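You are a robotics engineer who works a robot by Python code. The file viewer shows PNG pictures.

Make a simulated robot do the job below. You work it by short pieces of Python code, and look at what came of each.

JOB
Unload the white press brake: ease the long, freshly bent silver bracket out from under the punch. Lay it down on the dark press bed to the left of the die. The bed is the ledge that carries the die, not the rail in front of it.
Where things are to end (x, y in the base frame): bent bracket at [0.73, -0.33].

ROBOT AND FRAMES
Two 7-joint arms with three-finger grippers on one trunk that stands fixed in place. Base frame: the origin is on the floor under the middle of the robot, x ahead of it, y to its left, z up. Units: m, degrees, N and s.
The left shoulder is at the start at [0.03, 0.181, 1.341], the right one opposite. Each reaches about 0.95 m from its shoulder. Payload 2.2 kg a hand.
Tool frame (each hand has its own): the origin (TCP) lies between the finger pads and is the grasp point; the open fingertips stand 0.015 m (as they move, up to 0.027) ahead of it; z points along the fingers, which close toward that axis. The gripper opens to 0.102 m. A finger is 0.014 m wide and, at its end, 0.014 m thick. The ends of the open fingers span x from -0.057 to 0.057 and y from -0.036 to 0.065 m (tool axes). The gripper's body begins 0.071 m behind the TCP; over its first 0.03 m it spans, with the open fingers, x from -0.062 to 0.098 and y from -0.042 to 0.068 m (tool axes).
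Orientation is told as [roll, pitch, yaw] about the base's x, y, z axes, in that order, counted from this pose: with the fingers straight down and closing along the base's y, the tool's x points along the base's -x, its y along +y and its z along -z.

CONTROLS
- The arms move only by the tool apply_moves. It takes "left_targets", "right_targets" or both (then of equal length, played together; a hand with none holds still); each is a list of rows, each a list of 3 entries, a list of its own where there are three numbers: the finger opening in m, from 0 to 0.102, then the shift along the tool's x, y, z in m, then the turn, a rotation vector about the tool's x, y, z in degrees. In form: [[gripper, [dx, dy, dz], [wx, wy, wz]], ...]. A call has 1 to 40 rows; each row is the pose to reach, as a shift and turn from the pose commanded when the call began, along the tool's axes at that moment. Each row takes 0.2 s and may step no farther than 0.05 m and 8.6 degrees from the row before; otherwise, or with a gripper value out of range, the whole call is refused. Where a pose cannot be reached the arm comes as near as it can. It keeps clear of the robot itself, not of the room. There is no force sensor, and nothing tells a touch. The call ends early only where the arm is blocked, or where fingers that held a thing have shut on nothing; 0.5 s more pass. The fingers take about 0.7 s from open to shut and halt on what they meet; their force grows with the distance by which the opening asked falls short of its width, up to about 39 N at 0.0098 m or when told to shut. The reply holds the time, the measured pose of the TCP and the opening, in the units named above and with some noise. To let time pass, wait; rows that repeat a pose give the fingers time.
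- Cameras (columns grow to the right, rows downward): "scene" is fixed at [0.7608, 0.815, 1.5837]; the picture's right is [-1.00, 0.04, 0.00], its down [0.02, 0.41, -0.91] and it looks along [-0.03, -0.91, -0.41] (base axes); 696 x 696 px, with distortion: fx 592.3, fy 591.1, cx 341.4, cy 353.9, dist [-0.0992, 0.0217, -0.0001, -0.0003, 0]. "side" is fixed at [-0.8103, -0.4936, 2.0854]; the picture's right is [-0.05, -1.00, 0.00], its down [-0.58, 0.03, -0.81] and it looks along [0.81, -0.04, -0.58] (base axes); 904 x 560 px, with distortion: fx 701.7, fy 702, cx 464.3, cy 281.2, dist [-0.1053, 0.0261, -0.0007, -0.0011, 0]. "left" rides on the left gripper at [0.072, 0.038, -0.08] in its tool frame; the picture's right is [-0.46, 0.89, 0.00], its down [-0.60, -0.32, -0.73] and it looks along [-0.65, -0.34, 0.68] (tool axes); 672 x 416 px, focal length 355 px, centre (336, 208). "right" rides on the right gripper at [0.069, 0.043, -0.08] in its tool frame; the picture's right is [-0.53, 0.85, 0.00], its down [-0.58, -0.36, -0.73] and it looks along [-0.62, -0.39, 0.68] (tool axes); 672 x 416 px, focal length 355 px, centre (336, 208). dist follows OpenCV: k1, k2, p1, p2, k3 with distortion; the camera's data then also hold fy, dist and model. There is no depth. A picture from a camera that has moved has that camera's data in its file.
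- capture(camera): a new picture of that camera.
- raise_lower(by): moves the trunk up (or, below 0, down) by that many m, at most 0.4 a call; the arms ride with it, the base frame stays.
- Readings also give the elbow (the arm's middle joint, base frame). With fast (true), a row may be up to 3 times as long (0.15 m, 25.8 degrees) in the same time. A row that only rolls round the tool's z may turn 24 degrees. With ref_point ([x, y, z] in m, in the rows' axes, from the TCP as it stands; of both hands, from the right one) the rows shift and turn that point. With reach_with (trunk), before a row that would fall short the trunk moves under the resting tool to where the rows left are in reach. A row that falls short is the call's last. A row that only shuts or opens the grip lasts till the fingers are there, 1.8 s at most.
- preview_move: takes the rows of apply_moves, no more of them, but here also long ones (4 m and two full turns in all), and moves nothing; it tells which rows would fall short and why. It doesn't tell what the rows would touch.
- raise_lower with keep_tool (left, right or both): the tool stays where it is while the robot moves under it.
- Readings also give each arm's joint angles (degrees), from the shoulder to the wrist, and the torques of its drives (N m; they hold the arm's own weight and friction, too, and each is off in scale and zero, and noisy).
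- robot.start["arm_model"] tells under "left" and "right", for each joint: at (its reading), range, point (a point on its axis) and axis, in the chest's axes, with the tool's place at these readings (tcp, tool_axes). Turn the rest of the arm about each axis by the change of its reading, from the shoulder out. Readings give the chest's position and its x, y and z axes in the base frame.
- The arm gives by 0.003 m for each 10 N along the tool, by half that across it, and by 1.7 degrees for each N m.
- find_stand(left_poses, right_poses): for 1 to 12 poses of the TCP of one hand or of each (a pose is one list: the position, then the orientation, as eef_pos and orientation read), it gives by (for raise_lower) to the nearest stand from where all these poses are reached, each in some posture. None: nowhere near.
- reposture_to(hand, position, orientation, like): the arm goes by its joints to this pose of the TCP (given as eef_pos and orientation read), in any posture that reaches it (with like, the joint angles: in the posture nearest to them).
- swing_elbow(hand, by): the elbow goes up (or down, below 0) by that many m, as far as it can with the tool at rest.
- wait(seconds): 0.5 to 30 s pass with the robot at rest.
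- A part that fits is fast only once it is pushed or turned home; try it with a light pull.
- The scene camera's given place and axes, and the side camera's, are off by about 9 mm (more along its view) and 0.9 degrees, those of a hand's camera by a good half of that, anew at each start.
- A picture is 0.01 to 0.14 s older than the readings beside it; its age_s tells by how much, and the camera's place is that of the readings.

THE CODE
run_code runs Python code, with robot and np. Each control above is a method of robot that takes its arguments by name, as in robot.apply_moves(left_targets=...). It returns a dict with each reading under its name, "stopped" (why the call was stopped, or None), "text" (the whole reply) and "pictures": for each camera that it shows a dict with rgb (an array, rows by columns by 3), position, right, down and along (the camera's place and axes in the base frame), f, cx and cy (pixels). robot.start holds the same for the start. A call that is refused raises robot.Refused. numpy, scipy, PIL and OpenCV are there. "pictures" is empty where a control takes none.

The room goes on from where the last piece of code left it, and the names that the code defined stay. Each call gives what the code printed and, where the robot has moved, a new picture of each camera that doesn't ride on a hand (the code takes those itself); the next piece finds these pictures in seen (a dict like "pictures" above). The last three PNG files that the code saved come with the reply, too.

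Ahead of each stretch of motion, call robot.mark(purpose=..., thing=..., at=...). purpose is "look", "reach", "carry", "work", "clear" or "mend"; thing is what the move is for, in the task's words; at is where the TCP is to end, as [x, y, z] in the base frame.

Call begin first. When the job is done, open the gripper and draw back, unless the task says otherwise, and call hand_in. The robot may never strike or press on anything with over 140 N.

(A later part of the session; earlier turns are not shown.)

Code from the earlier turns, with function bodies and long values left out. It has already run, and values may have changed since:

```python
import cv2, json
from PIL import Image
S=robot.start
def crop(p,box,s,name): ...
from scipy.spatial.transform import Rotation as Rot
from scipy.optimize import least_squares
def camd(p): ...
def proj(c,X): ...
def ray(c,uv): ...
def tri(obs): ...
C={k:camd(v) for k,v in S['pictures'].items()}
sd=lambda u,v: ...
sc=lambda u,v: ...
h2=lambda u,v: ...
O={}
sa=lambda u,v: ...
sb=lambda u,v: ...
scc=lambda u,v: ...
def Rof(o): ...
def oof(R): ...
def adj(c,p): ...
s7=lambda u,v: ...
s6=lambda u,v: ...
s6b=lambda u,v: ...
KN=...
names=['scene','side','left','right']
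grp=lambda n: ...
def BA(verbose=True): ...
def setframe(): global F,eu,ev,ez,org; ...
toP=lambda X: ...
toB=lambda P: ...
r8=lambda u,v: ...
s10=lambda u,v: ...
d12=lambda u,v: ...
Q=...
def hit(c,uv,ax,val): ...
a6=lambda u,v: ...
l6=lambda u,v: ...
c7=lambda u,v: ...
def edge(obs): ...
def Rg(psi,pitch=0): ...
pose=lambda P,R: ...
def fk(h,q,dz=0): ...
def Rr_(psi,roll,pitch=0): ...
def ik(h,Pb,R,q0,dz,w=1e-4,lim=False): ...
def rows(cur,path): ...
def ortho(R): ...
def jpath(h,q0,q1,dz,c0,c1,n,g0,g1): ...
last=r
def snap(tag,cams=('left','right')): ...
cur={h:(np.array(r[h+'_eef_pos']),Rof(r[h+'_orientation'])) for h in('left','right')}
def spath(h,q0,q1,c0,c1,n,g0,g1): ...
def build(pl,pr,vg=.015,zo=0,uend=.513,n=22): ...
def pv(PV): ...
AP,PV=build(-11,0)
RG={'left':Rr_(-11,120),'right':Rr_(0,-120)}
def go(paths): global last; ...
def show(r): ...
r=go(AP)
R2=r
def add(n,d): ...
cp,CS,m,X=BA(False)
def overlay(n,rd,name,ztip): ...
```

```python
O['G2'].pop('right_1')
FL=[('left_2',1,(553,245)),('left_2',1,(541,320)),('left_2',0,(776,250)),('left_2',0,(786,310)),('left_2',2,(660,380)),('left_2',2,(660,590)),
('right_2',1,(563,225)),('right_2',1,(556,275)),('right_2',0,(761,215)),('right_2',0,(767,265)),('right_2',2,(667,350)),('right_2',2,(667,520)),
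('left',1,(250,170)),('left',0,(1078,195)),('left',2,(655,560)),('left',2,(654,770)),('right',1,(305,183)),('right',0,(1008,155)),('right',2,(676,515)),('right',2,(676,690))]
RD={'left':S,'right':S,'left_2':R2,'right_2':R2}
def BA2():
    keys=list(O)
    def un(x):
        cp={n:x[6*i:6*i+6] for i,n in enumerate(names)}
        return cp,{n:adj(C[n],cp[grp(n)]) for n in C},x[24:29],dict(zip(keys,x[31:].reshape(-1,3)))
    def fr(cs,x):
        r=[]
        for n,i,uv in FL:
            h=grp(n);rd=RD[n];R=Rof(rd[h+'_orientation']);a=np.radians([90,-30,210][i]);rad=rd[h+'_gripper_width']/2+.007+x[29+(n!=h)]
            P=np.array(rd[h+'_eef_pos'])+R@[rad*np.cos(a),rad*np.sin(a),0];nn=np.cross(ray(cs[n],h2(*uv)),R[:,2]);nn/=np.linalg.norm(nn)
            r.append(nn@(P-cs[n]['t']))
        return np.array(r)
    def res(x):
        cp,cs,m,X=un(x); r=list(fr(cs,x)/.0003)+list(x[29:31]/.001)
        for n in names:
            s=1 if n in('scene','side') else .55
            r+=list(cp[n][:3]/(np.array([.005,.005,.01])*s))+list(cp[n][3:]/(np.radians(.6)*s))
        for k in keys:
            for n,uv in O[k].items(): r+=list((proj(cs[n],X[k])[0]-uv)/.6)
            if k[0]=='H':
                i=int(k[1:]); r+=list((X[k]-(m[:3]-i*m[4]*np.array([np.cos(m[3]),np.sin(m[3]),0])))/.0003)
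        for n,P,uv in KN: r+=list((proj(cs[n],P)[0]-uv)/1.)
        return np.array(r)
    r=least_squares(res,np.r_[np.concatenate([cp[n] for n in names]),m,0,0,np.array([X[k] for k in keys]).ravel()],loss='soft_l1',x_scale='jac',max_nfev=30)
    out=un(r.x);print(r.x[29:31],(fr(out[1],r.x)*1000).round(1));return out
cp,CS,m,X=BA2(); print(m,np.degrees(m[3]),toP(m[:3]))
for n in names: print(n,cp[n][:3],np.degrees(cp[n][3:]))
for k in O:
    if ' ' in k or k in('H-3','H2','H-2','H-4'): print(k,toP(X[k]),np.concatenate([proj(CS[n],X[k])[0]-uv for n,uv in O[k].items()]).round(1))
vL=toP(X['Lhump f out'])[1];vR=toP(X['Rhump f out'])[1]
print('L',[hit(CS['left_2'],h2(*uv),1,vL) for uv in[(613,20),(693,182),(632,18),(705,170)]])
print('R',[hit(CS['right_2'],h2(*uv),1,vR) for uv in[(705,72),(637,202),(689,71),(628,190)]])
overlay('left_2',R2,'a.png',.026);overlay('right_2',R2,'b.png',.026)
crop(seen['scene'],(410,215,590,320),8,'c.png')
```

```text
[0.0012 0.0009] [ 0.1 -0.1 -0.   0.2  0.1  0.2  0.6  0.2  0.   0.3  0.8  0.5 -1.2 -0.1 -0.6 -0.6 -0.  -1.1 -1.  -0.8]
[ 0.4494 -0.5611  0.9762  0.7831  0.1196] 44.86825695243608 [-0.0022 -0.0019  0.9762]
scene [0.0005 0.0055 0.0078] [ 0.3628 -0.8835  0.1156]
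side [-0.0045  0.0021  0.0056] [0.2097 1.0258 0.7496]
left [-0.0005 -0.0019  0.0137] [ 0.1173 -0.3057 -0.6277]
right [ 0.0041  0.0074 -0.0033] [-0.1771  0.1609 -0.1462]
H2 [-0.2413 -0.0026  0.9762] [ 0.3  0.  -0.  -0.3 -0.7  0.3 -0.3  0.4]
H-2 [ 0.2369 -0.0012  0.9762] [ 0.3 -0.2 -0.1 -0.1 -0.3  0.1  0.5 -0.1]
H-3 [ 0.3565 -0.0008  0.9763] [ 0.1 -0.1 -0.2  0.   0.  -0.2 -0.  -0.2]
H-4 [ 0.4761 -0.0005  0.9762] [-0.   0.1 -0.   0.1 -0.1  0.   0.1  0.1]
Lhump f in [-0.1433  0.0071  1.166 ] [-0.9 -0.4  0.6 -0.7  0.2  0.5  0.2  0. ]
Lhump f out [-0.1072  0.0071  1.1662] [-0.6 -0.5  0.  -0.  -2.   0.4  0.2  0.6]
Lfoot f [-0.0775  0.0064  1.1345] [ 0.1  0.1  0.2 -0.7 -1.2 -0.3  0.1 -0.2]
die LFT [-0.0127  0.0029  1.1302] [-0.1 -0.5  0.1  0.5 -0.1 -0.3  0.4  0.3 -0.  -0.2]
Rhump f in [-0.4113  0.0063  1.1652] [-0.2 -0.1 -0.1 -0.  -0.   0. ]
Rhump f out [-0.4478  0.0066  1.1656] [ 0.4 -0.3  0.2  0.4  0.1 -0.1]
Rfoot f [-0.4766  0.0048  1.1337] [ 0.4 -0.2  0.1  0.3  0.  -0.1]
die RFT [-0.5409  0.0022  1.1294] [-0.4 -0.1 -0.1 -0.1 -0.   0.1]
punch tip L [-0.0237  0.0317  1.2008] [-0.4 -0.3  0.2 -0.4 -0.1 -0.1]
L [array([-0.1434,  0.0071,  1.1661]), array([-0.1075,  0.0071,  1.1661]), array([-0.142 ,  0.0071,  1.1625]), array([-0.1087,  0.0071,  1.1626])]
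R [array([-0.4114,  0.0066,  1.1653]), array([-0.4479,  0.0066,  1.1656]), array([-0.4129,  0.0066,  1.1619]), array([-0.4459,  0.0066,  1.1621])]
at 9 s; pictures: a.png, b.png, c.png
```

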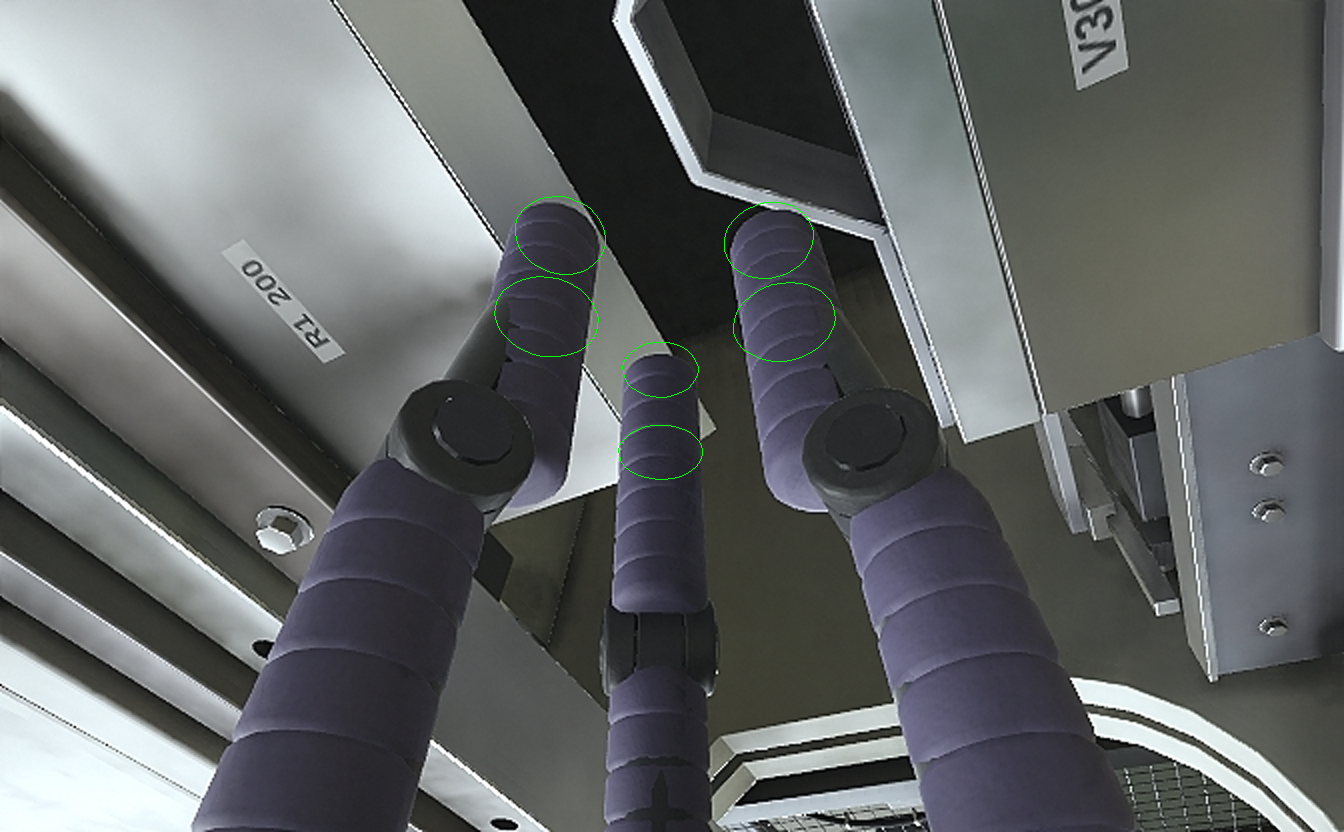

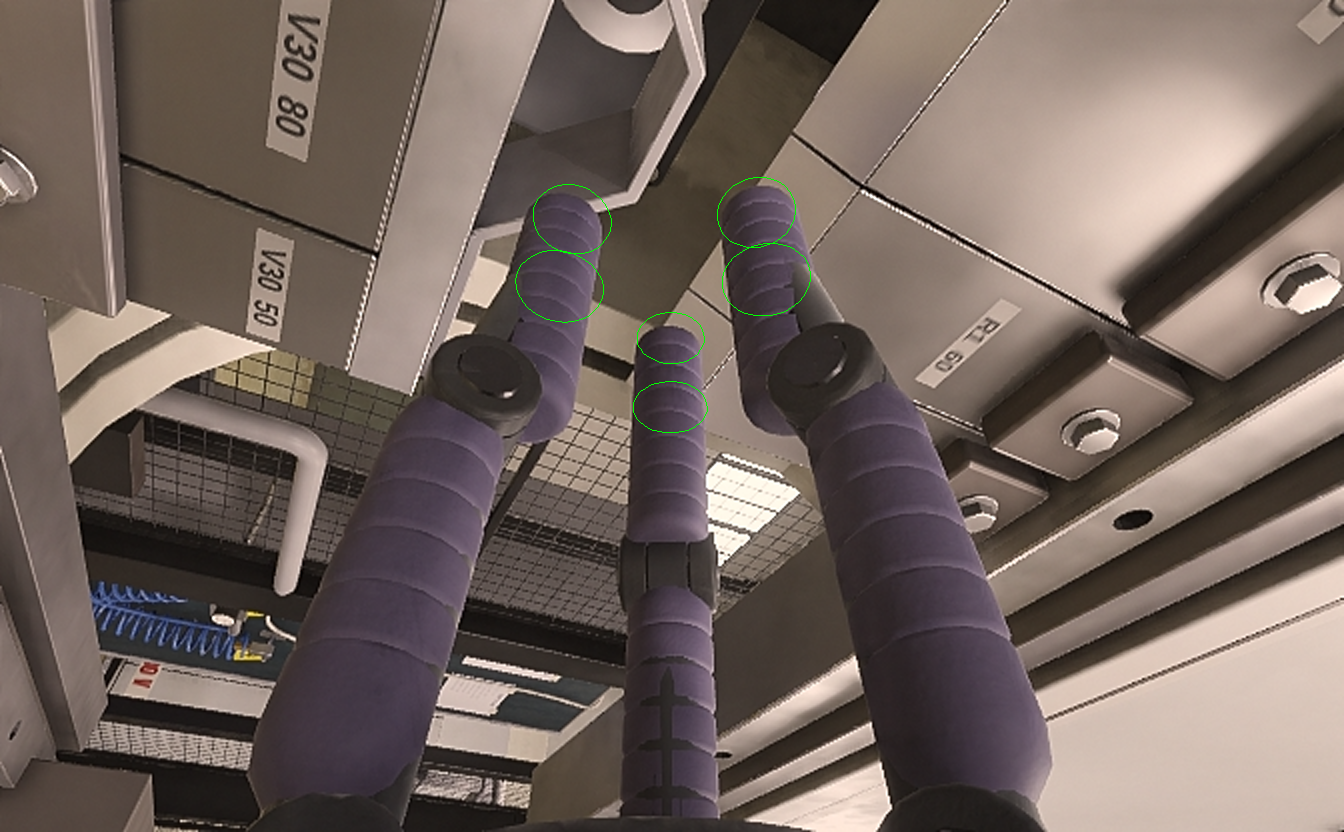

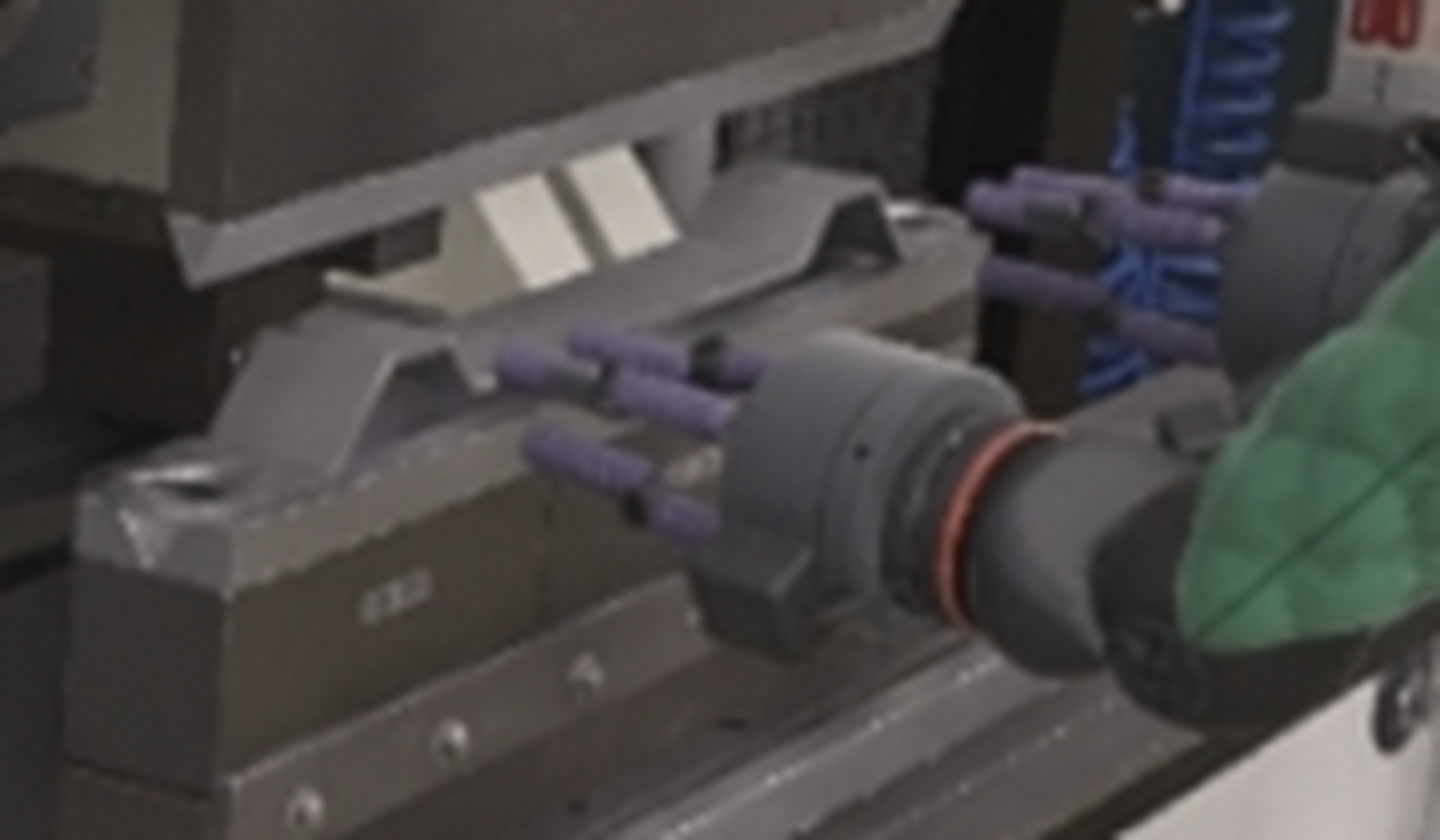

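```python
def sync():
    for h in('left','right'): cur[h]=(np.array(last[h+'_eef_pos']),cur[h][1])
sync()
sm=lambda s:3*s*s-2*s**3
G={'left':np.array([-.1244,.022,1.1675]),'right':np.array([-.4296,.022,1.167])}
paths={}
for h in G:
    p0=toP(cur[h][0]);pp=[]
    for i in range(1,10):
        s=sm(i/9);p=p0+(G[h]-p0)*s
        p[2]=G[h][2]+.0015*(1 if i<8 else (9-i)/2)
        pp.append((toB(p),RG[h],.026))
    paths[h]=pp
t=pv(paths);print(t)
if t.startswith('every'):
    robot.mark(purpose='reach',thing='bent bracket',at=toB(G['right']).round(3).tolist())
    R3=go(paths);o=snap('3')
    for h in G: CS[h+'_3']=adj(C[h+'_3'],cp[h])
    overlay('left_3',R3,'a.png',.024);overlay('right_3',R3,'b.png',.024)
    crop(robot.capture(camera='scene')['pictures']['scene'],(410,215,590,320),8,'c.png')
```

```text
every row is in reach
stopped None t 11.7 chest [0.0023, -0.0055, 1.1915]
left P [-0.1236  0.0226  1.1653] cmd [-0.1244  0.022   1.1675] rot err(u,v,z) [-0.0791 -0.1172  0.0667] g 0.0237 
    [-69.9, 88.4, -2.1, 49.9, 28.6, -32.7, 58.4] [-3.32, -30.83, -17.13, -8.61, -0.67, -1.51, -0.08]
right P [-0.4314  0.0222  1.1689] cmd [-0.4296  0.022   1.167 ] rot err(u,v,z) [ 0.1002  0.0999 -0.1065] g 0.0247 
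    [93.3, 27.9, -4.7, 99.5, -53.7, -66.9, 59.9] [0.33, -25.72, -15.22, -7.79, 0.57, -1.35, 0.08]
at 12 s; pictures: scene, side, a.png, b.png, c.png
```

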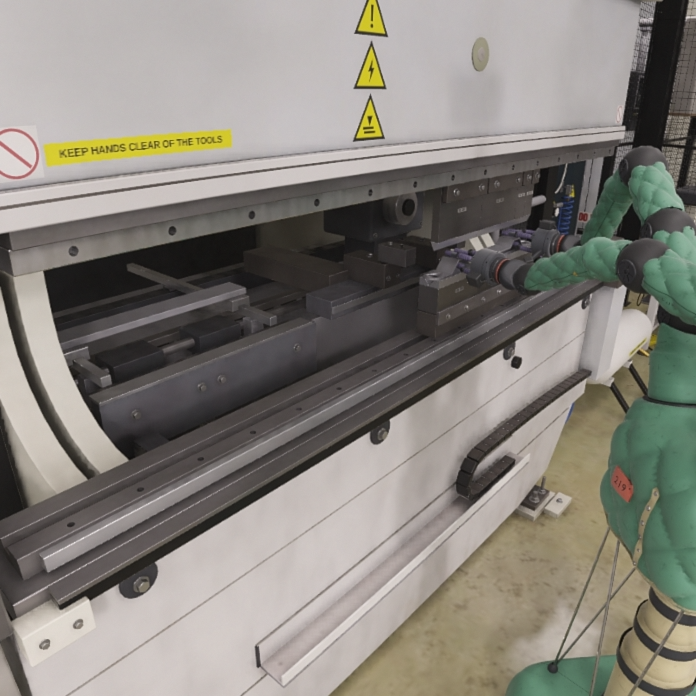

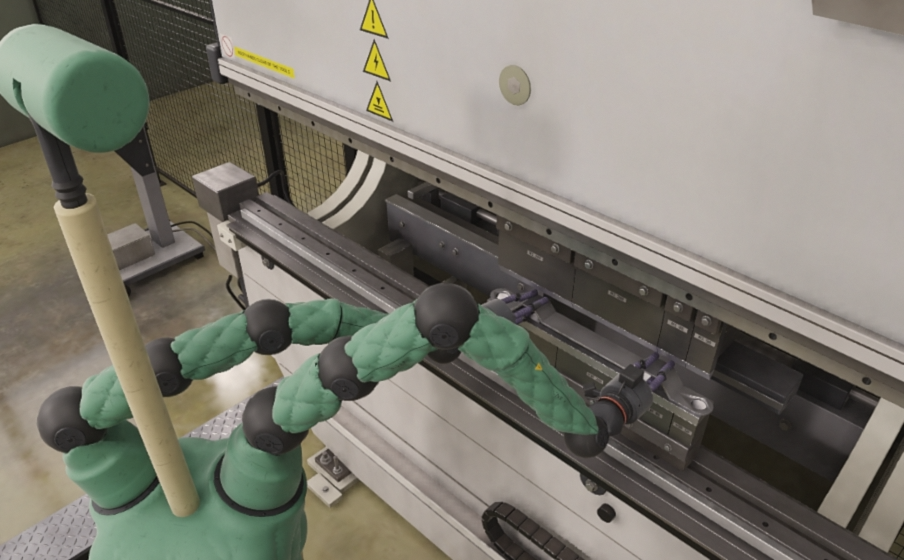

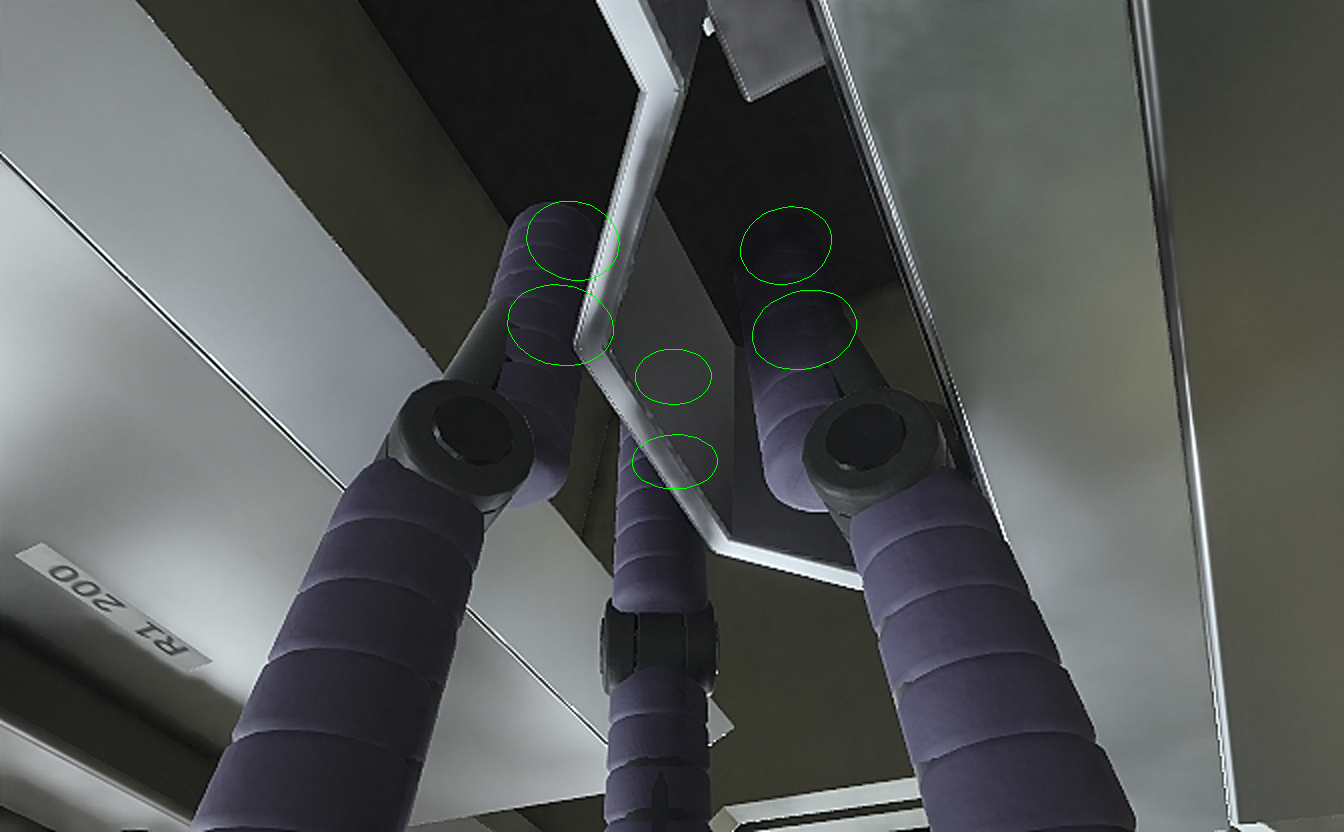

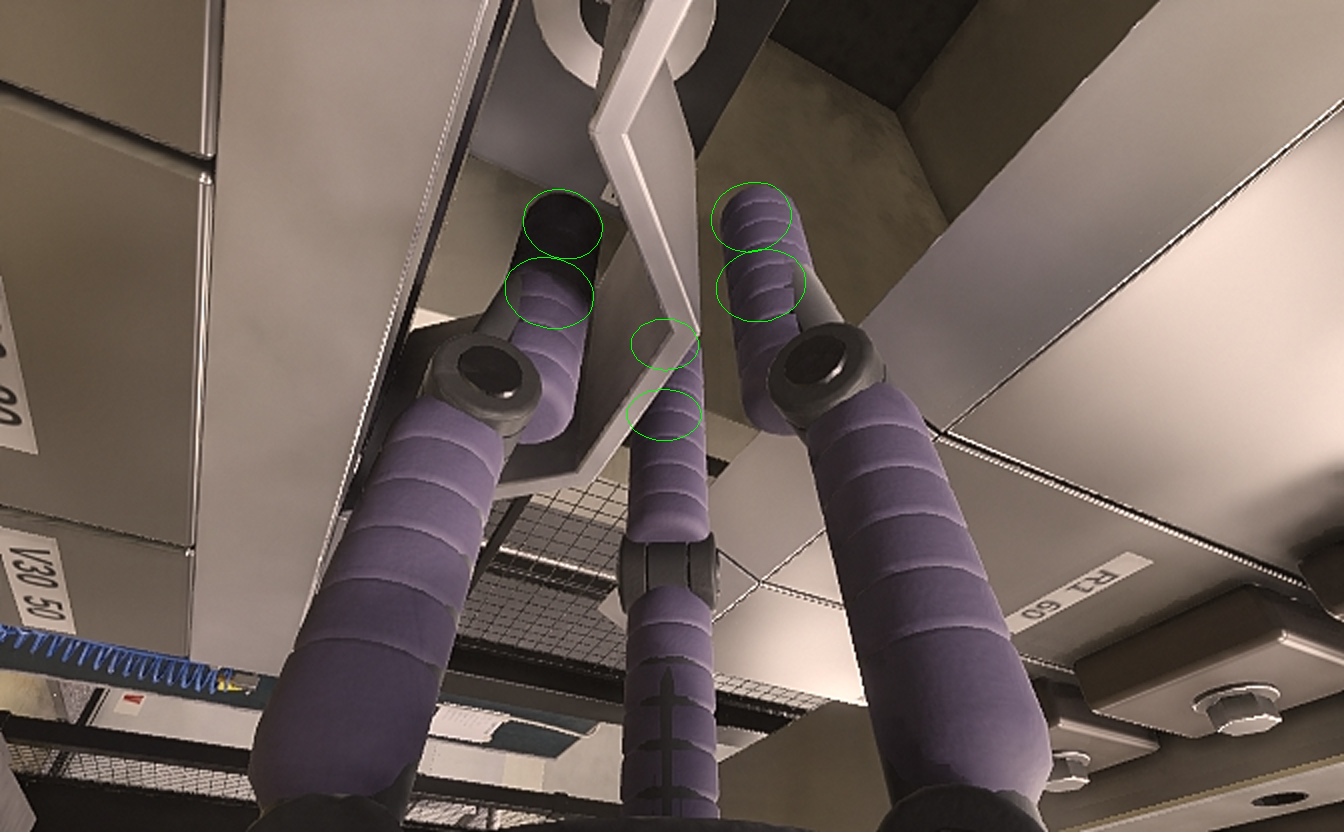

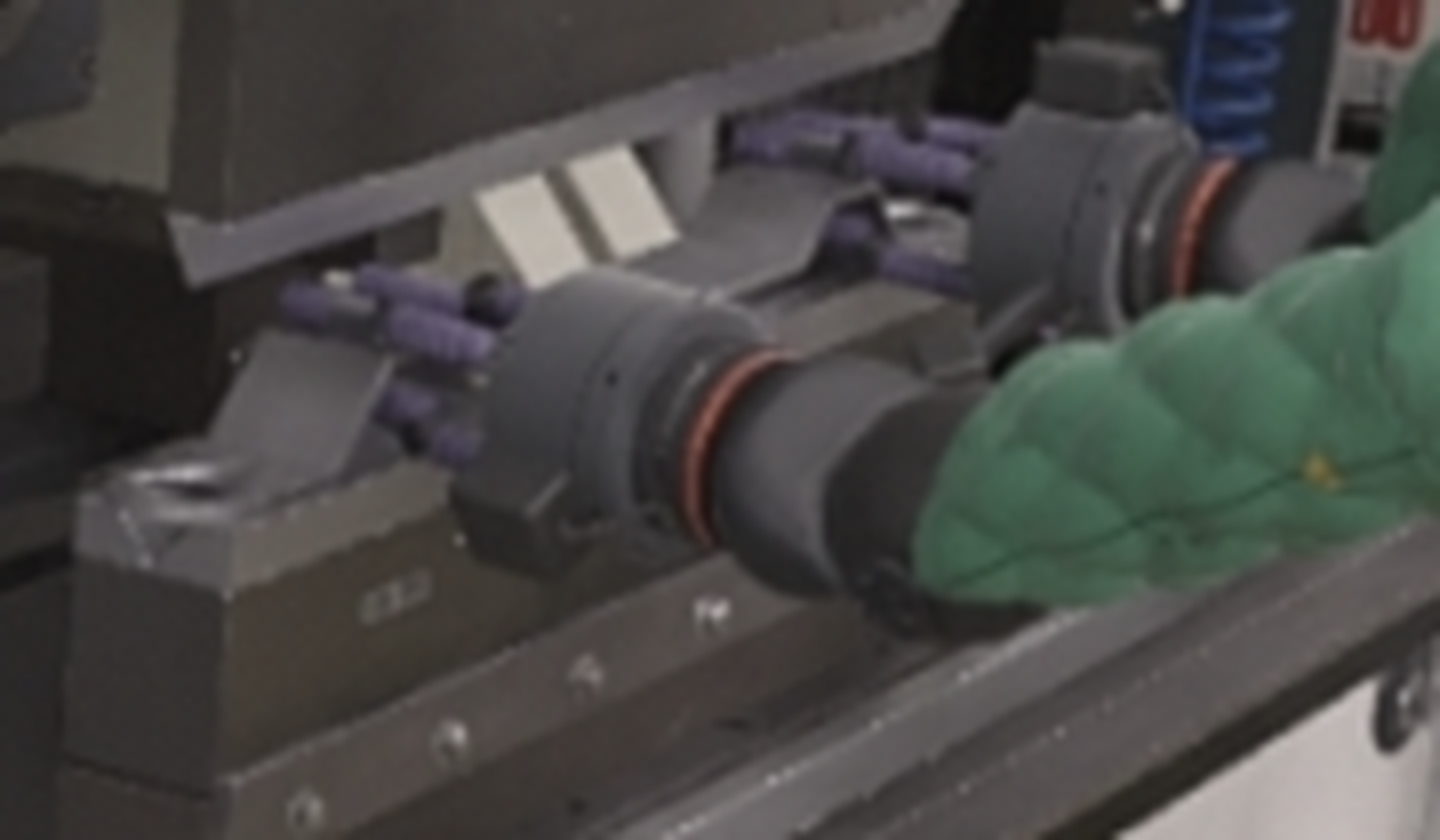

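```python
MO={'left':np.array([.072,.038,-.08]),'right':np.array([.069,.043,-.08])}
def camavg(h,n=6):
    cs=[camd(robot.capture(camera=h)['pictures'][h]) for _ in range(n)]
    c=dict(cs[-1]);T=np.array([k['t'] for k in cs]);c['t']=T.mean(0);c['R']=ortho(sum(k['R'] for k in cs));return c,T.std(0)
for h,uvs,v in(('left',[(574,347),(715,553)],vL),('right',[(699,333),(585,484)],vR)):
    c,sdv=camavg(h);print(h,sdv,'tcp from cam',toP(c['t']-RG[h]@MO[h]),' at 2:',toP(C[h+'_2']['t']-RG[h]@MO[h]),toP(R2[h+'_eef_pos']))
    print([hit(adj(c,cp[h]),h2(*uv),1,v) for uv in uvs])
```

```text
left [0. 0. 0.] tcp from cam [-0.1232  0.0229  1.1672]  at 2: [-0.1029 -0.0709  1.1674] [-0.1036 -0.0705  1.1678]
[array([-0.1443,  0.0071,  1.1665]), array([-0.1088,  0.0071,  1.1665])]
right [0. 0. 0.] tcp from cam [-0.4321  0.0226  1.1686]  at 2: [-0.429  -0.0722  1.1634] [-0.4276 -0.073   1.1645]
[array([-0.4131,  0.0066,  1.166 ]), array([-0.4501,  0.0066,  1.1651])]
at 12 s; pictures: none, as the robot has not moved
```

```python
def tcp(h):
    c=camd(robot.capture(camera=h)['pictures'][h]); Rt=c['R'].T@MR[h]; return c['t']-Rt@MO[h],Rt,adj(c,cp[h])
MR={h:ortho(C[h]['R']@Rof(S[h+'_orientation'])+C[h+'_2']['R']@Rof(R2[h+'_orientation'])+C[h+'_3']['R']@Rof(R3[h+'_orientation'])) for h in MO}
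def sync(pics=True):
    global HC
    HC={}
    for h,f in(('left','a.png'),('right','b.png')):
        P,Rt,c=tcp(h);HC[h]=c;cur[h]=(P,cur[h][1]);print(h,'true',toP(P),F@Rot.from_matrix(Rt@RG[h].T).as_rotvec(degrees=True))
        if pics: crop(c,(0,0,672,416),2,f)
sync(False)
D={'left':np.array([-.002,0,0]),'right':np.array([0,0,-.0015])}
robot.mark(purpose='reach',thing='bent bracket',at=(cur['right'][0]+D['right']@F).round(3).tolist())
R4=go({h:[(cur[h][0]+D[h]@F,RG[h],.018),(cur[h][0]+D[h]@F,RG[h],0)] for h in D})
sync()
crop(robot.capture(camera='scene')['pictures']['scene'],(410,215,590,320),8,'c.png')
```

```text
left true [-0.1232  0.0228  1.1673] [-0.0847 -0.0368  0.0037]
right true [-0.4324  0.0225  1.1683] [ 0.0576  0.1086 -0.1465]
stopped None t 13.1 chest [0.0025, -0.0058, 1.1915]
left P [-0.1263  0.0221  1.167 ] cmd [-0.1252  0.0228  1.1673] rot err(u,v,z) [ 0.019  -0.0982  0.0666] g 0.0071 
    [-70.1, 88.6, -2.3, 49.5, 29.4, -32.4, 57.7] [-4.48, -31.44, -16.83, -8.97, -0.92, -1.46, 0.05]
right P [-0.4326  0.0223  1.1669] cmd [-0.4324  0.0225  1.1668] rot err(u,v,z) [ 0.3014  0.1993 -0.2525] g 0.0072 
    [93.4, 28.1, -4.6, 99.4, -53.8, -66.9, 59.9] [-0.61, -27.57, -15.78, -7.96, 0.51, -1.75, 0.15]
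left true [-0.1261  0.0207  1.1675] [ 0.0735 -0.1053  0.0671]
right true [-0.4324  0.0227  1.1648] [ 0.3509  0.1417 -0.1546]
at 13 s; pictures: scene, side, a.png, b.png, c.png
```

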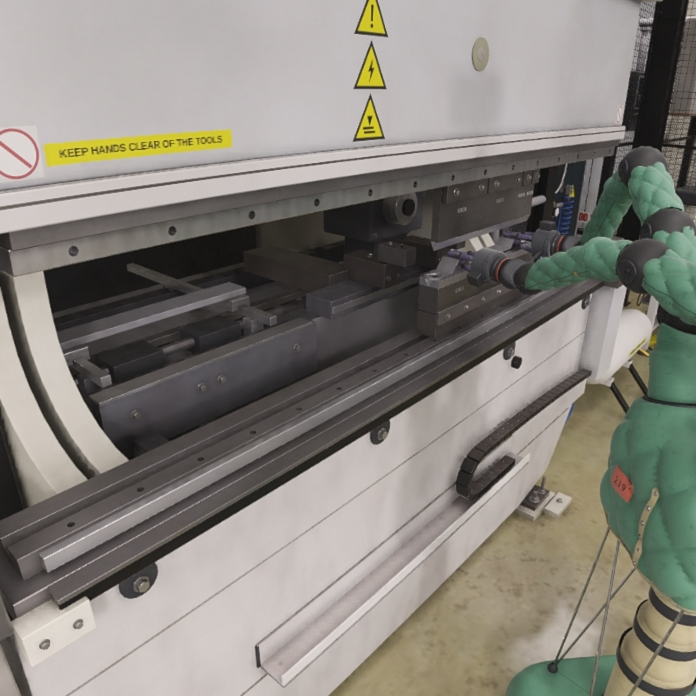

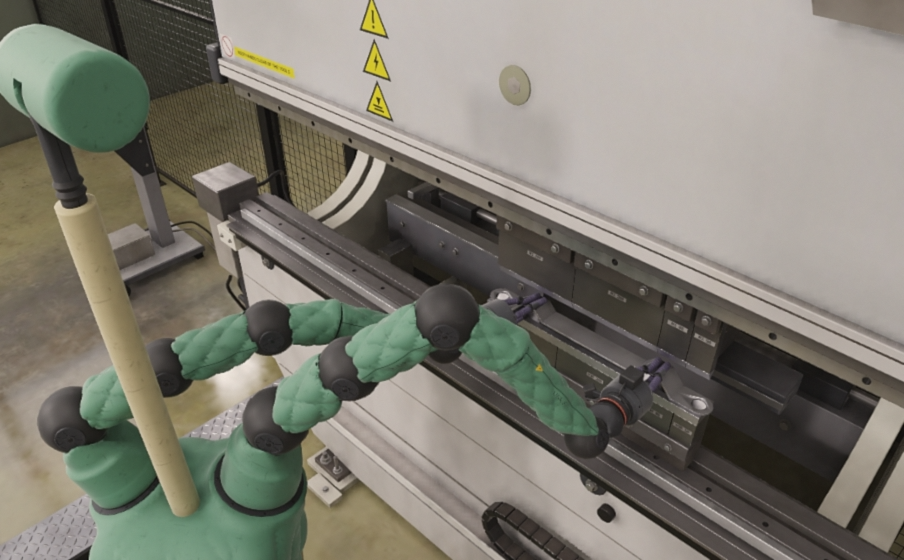

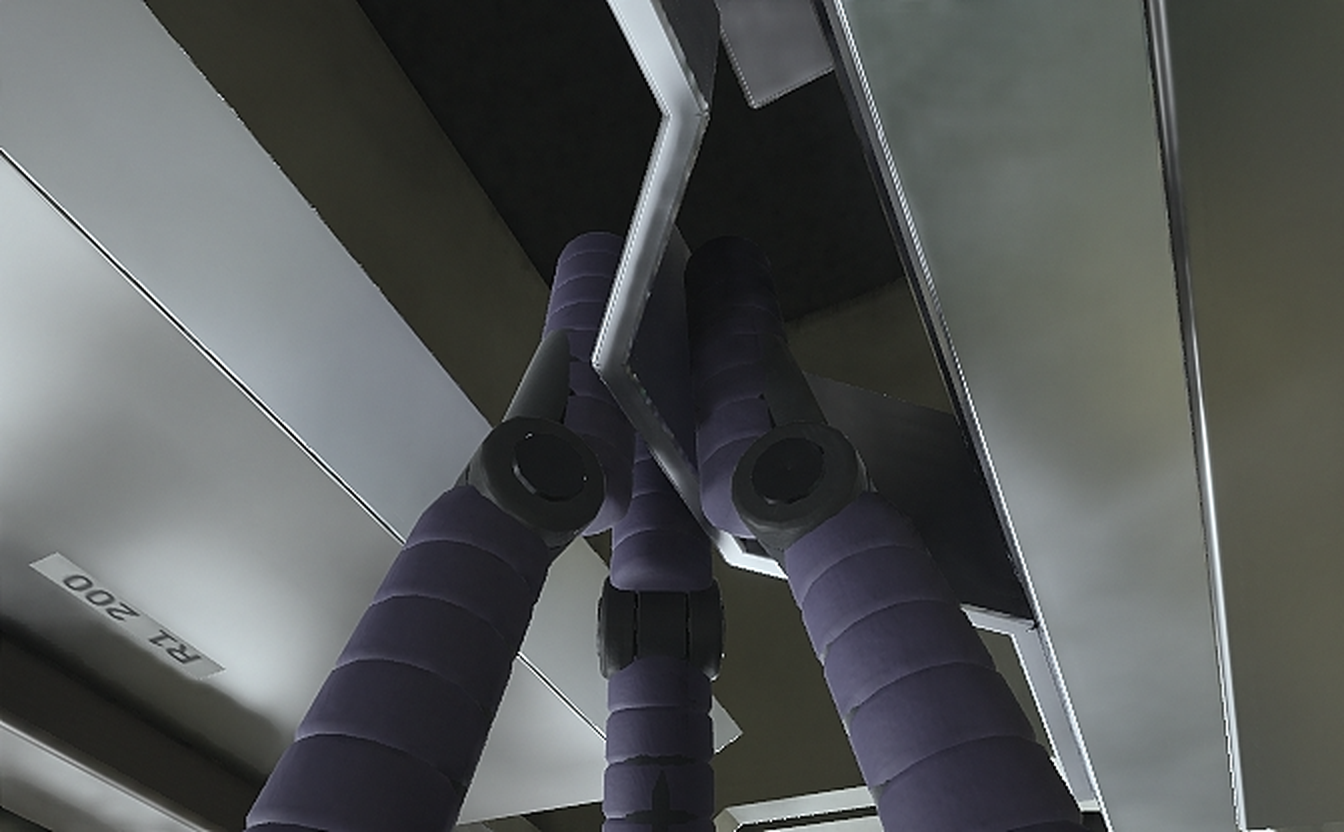

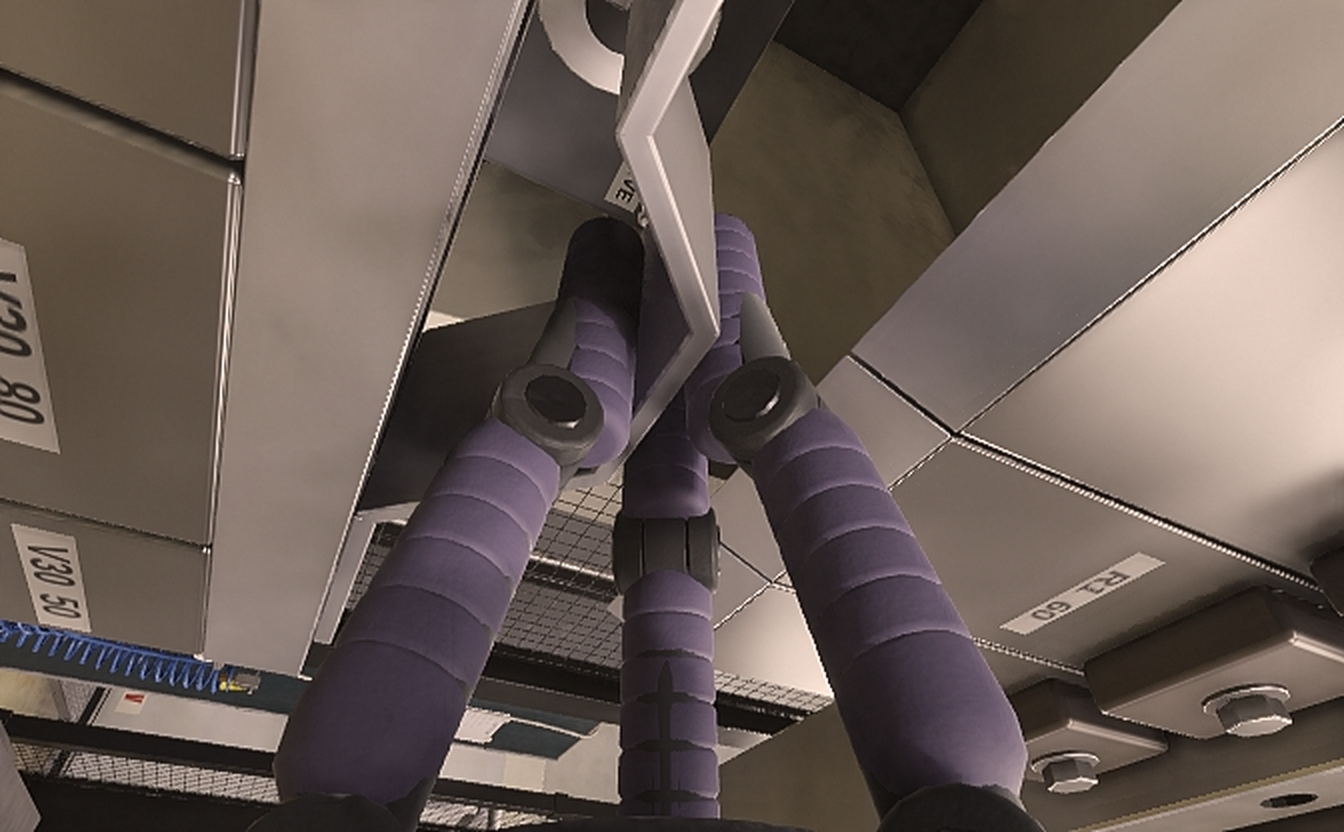

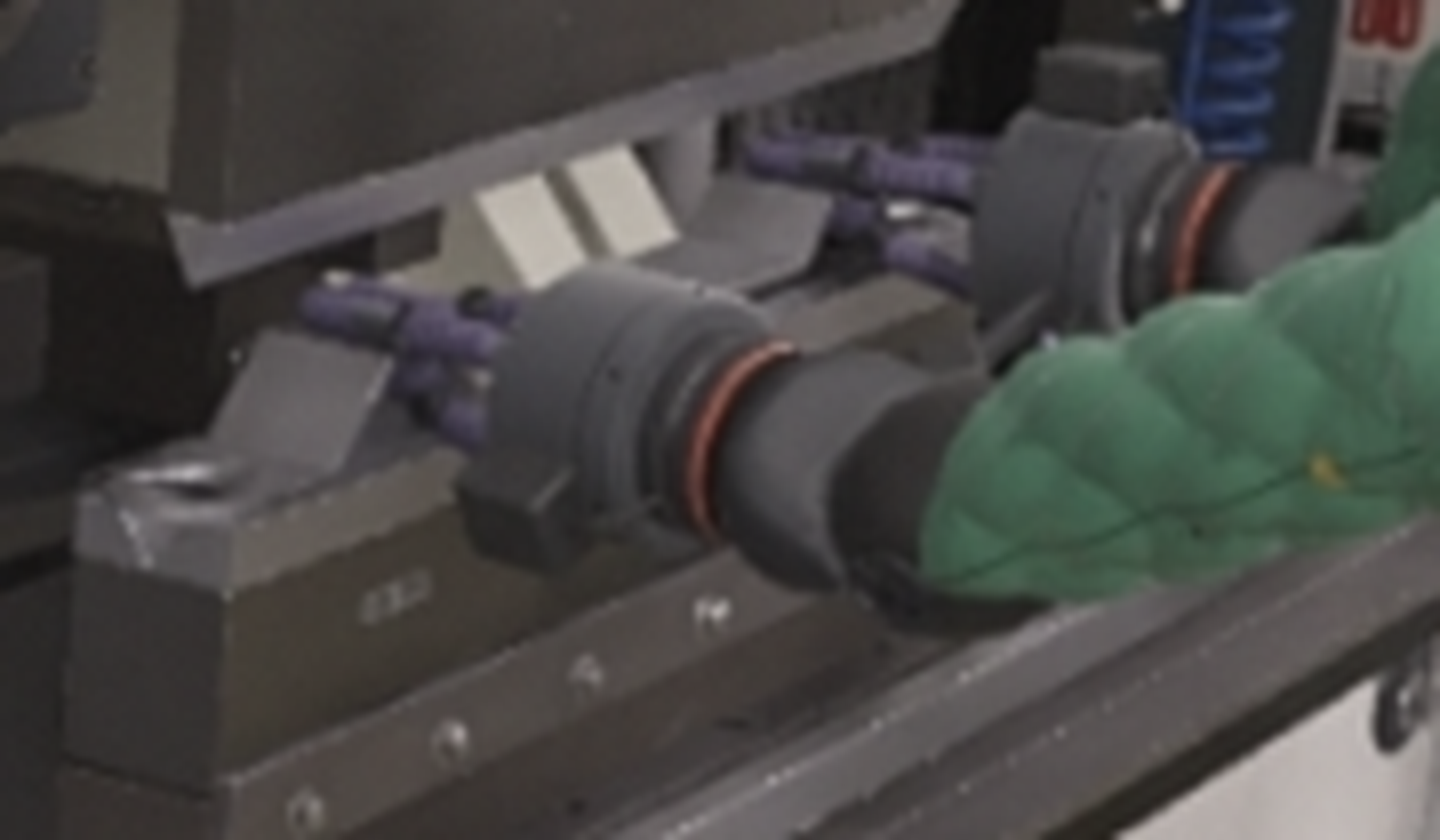

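```python
GP={'left':np.array([-.1256,.0222,1.167]),'right':np.array([-.432,.0224,1.1664])}
for h in GP: cur[h]=(toB(GP[h]),RG[h])
def both(ds,g=0): return {h:[(cur[h][0]+np.asarray(d)@F,RG[h],g) for d in ds] for h in GP}
p=both([[0,0,.003],[0,0,.008],[0,0,.011]]);t=pv(p);print(t)
if t.startswith('every'):
    robot.mark(purpose='carry',thing='bent bracket',at=toB(GP['right']+[0,0,.011]).round(3).tolist())
    R5=go(p)
    def look():
        for h,f in(('left','a.png'),('right','b.png')):
            P,Rt,c=tcp(h);HC[h]=c;print(h,'via cam',toP(P));crop(c,(0,0,672,416),2,f)
    look();crop(robot.capture(camera='scene')['pictures']['scene'],(410,215,590,320),8,'c.png')
```

```text
every row is in reach
stopped None t 14.1 chest [0.0023, -0.0067, 1.1901]
left P [-0.1258  0.0226  1.1737] cmd [-0.1256  0.0222  1.178 ] rot err(u,v,z) [ 0.4306 -0.1206  0.1659] g 0.0071 
    [-70.2, 87.8, -2.4, 50.0, 30.2, -31.8, 57.0] [-6.92, -33.53, -19.84, -11.6, -1.21, -1.71, -0.1]
right P [-0.4317  0.0209  1.1754] cmd [-0.432   0.0224  1.1774] rot err(u,v,z) [ 0.4    -0.0002 -0.6262] g 0.0067 
    [93.4, 27.0, -4.8, 100.0, -53.9, -66.4, 60.3] [-2.96, -28.76, -17.39, -9.36, 0.29, -2.91, 0.16]
left via cam [-0.1255  0.0219  1.174 ]
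right via cam [-0.4317  0.022   1.1749]
at 14 s; pictures: scene, side, a.png, b.png, c.png
```

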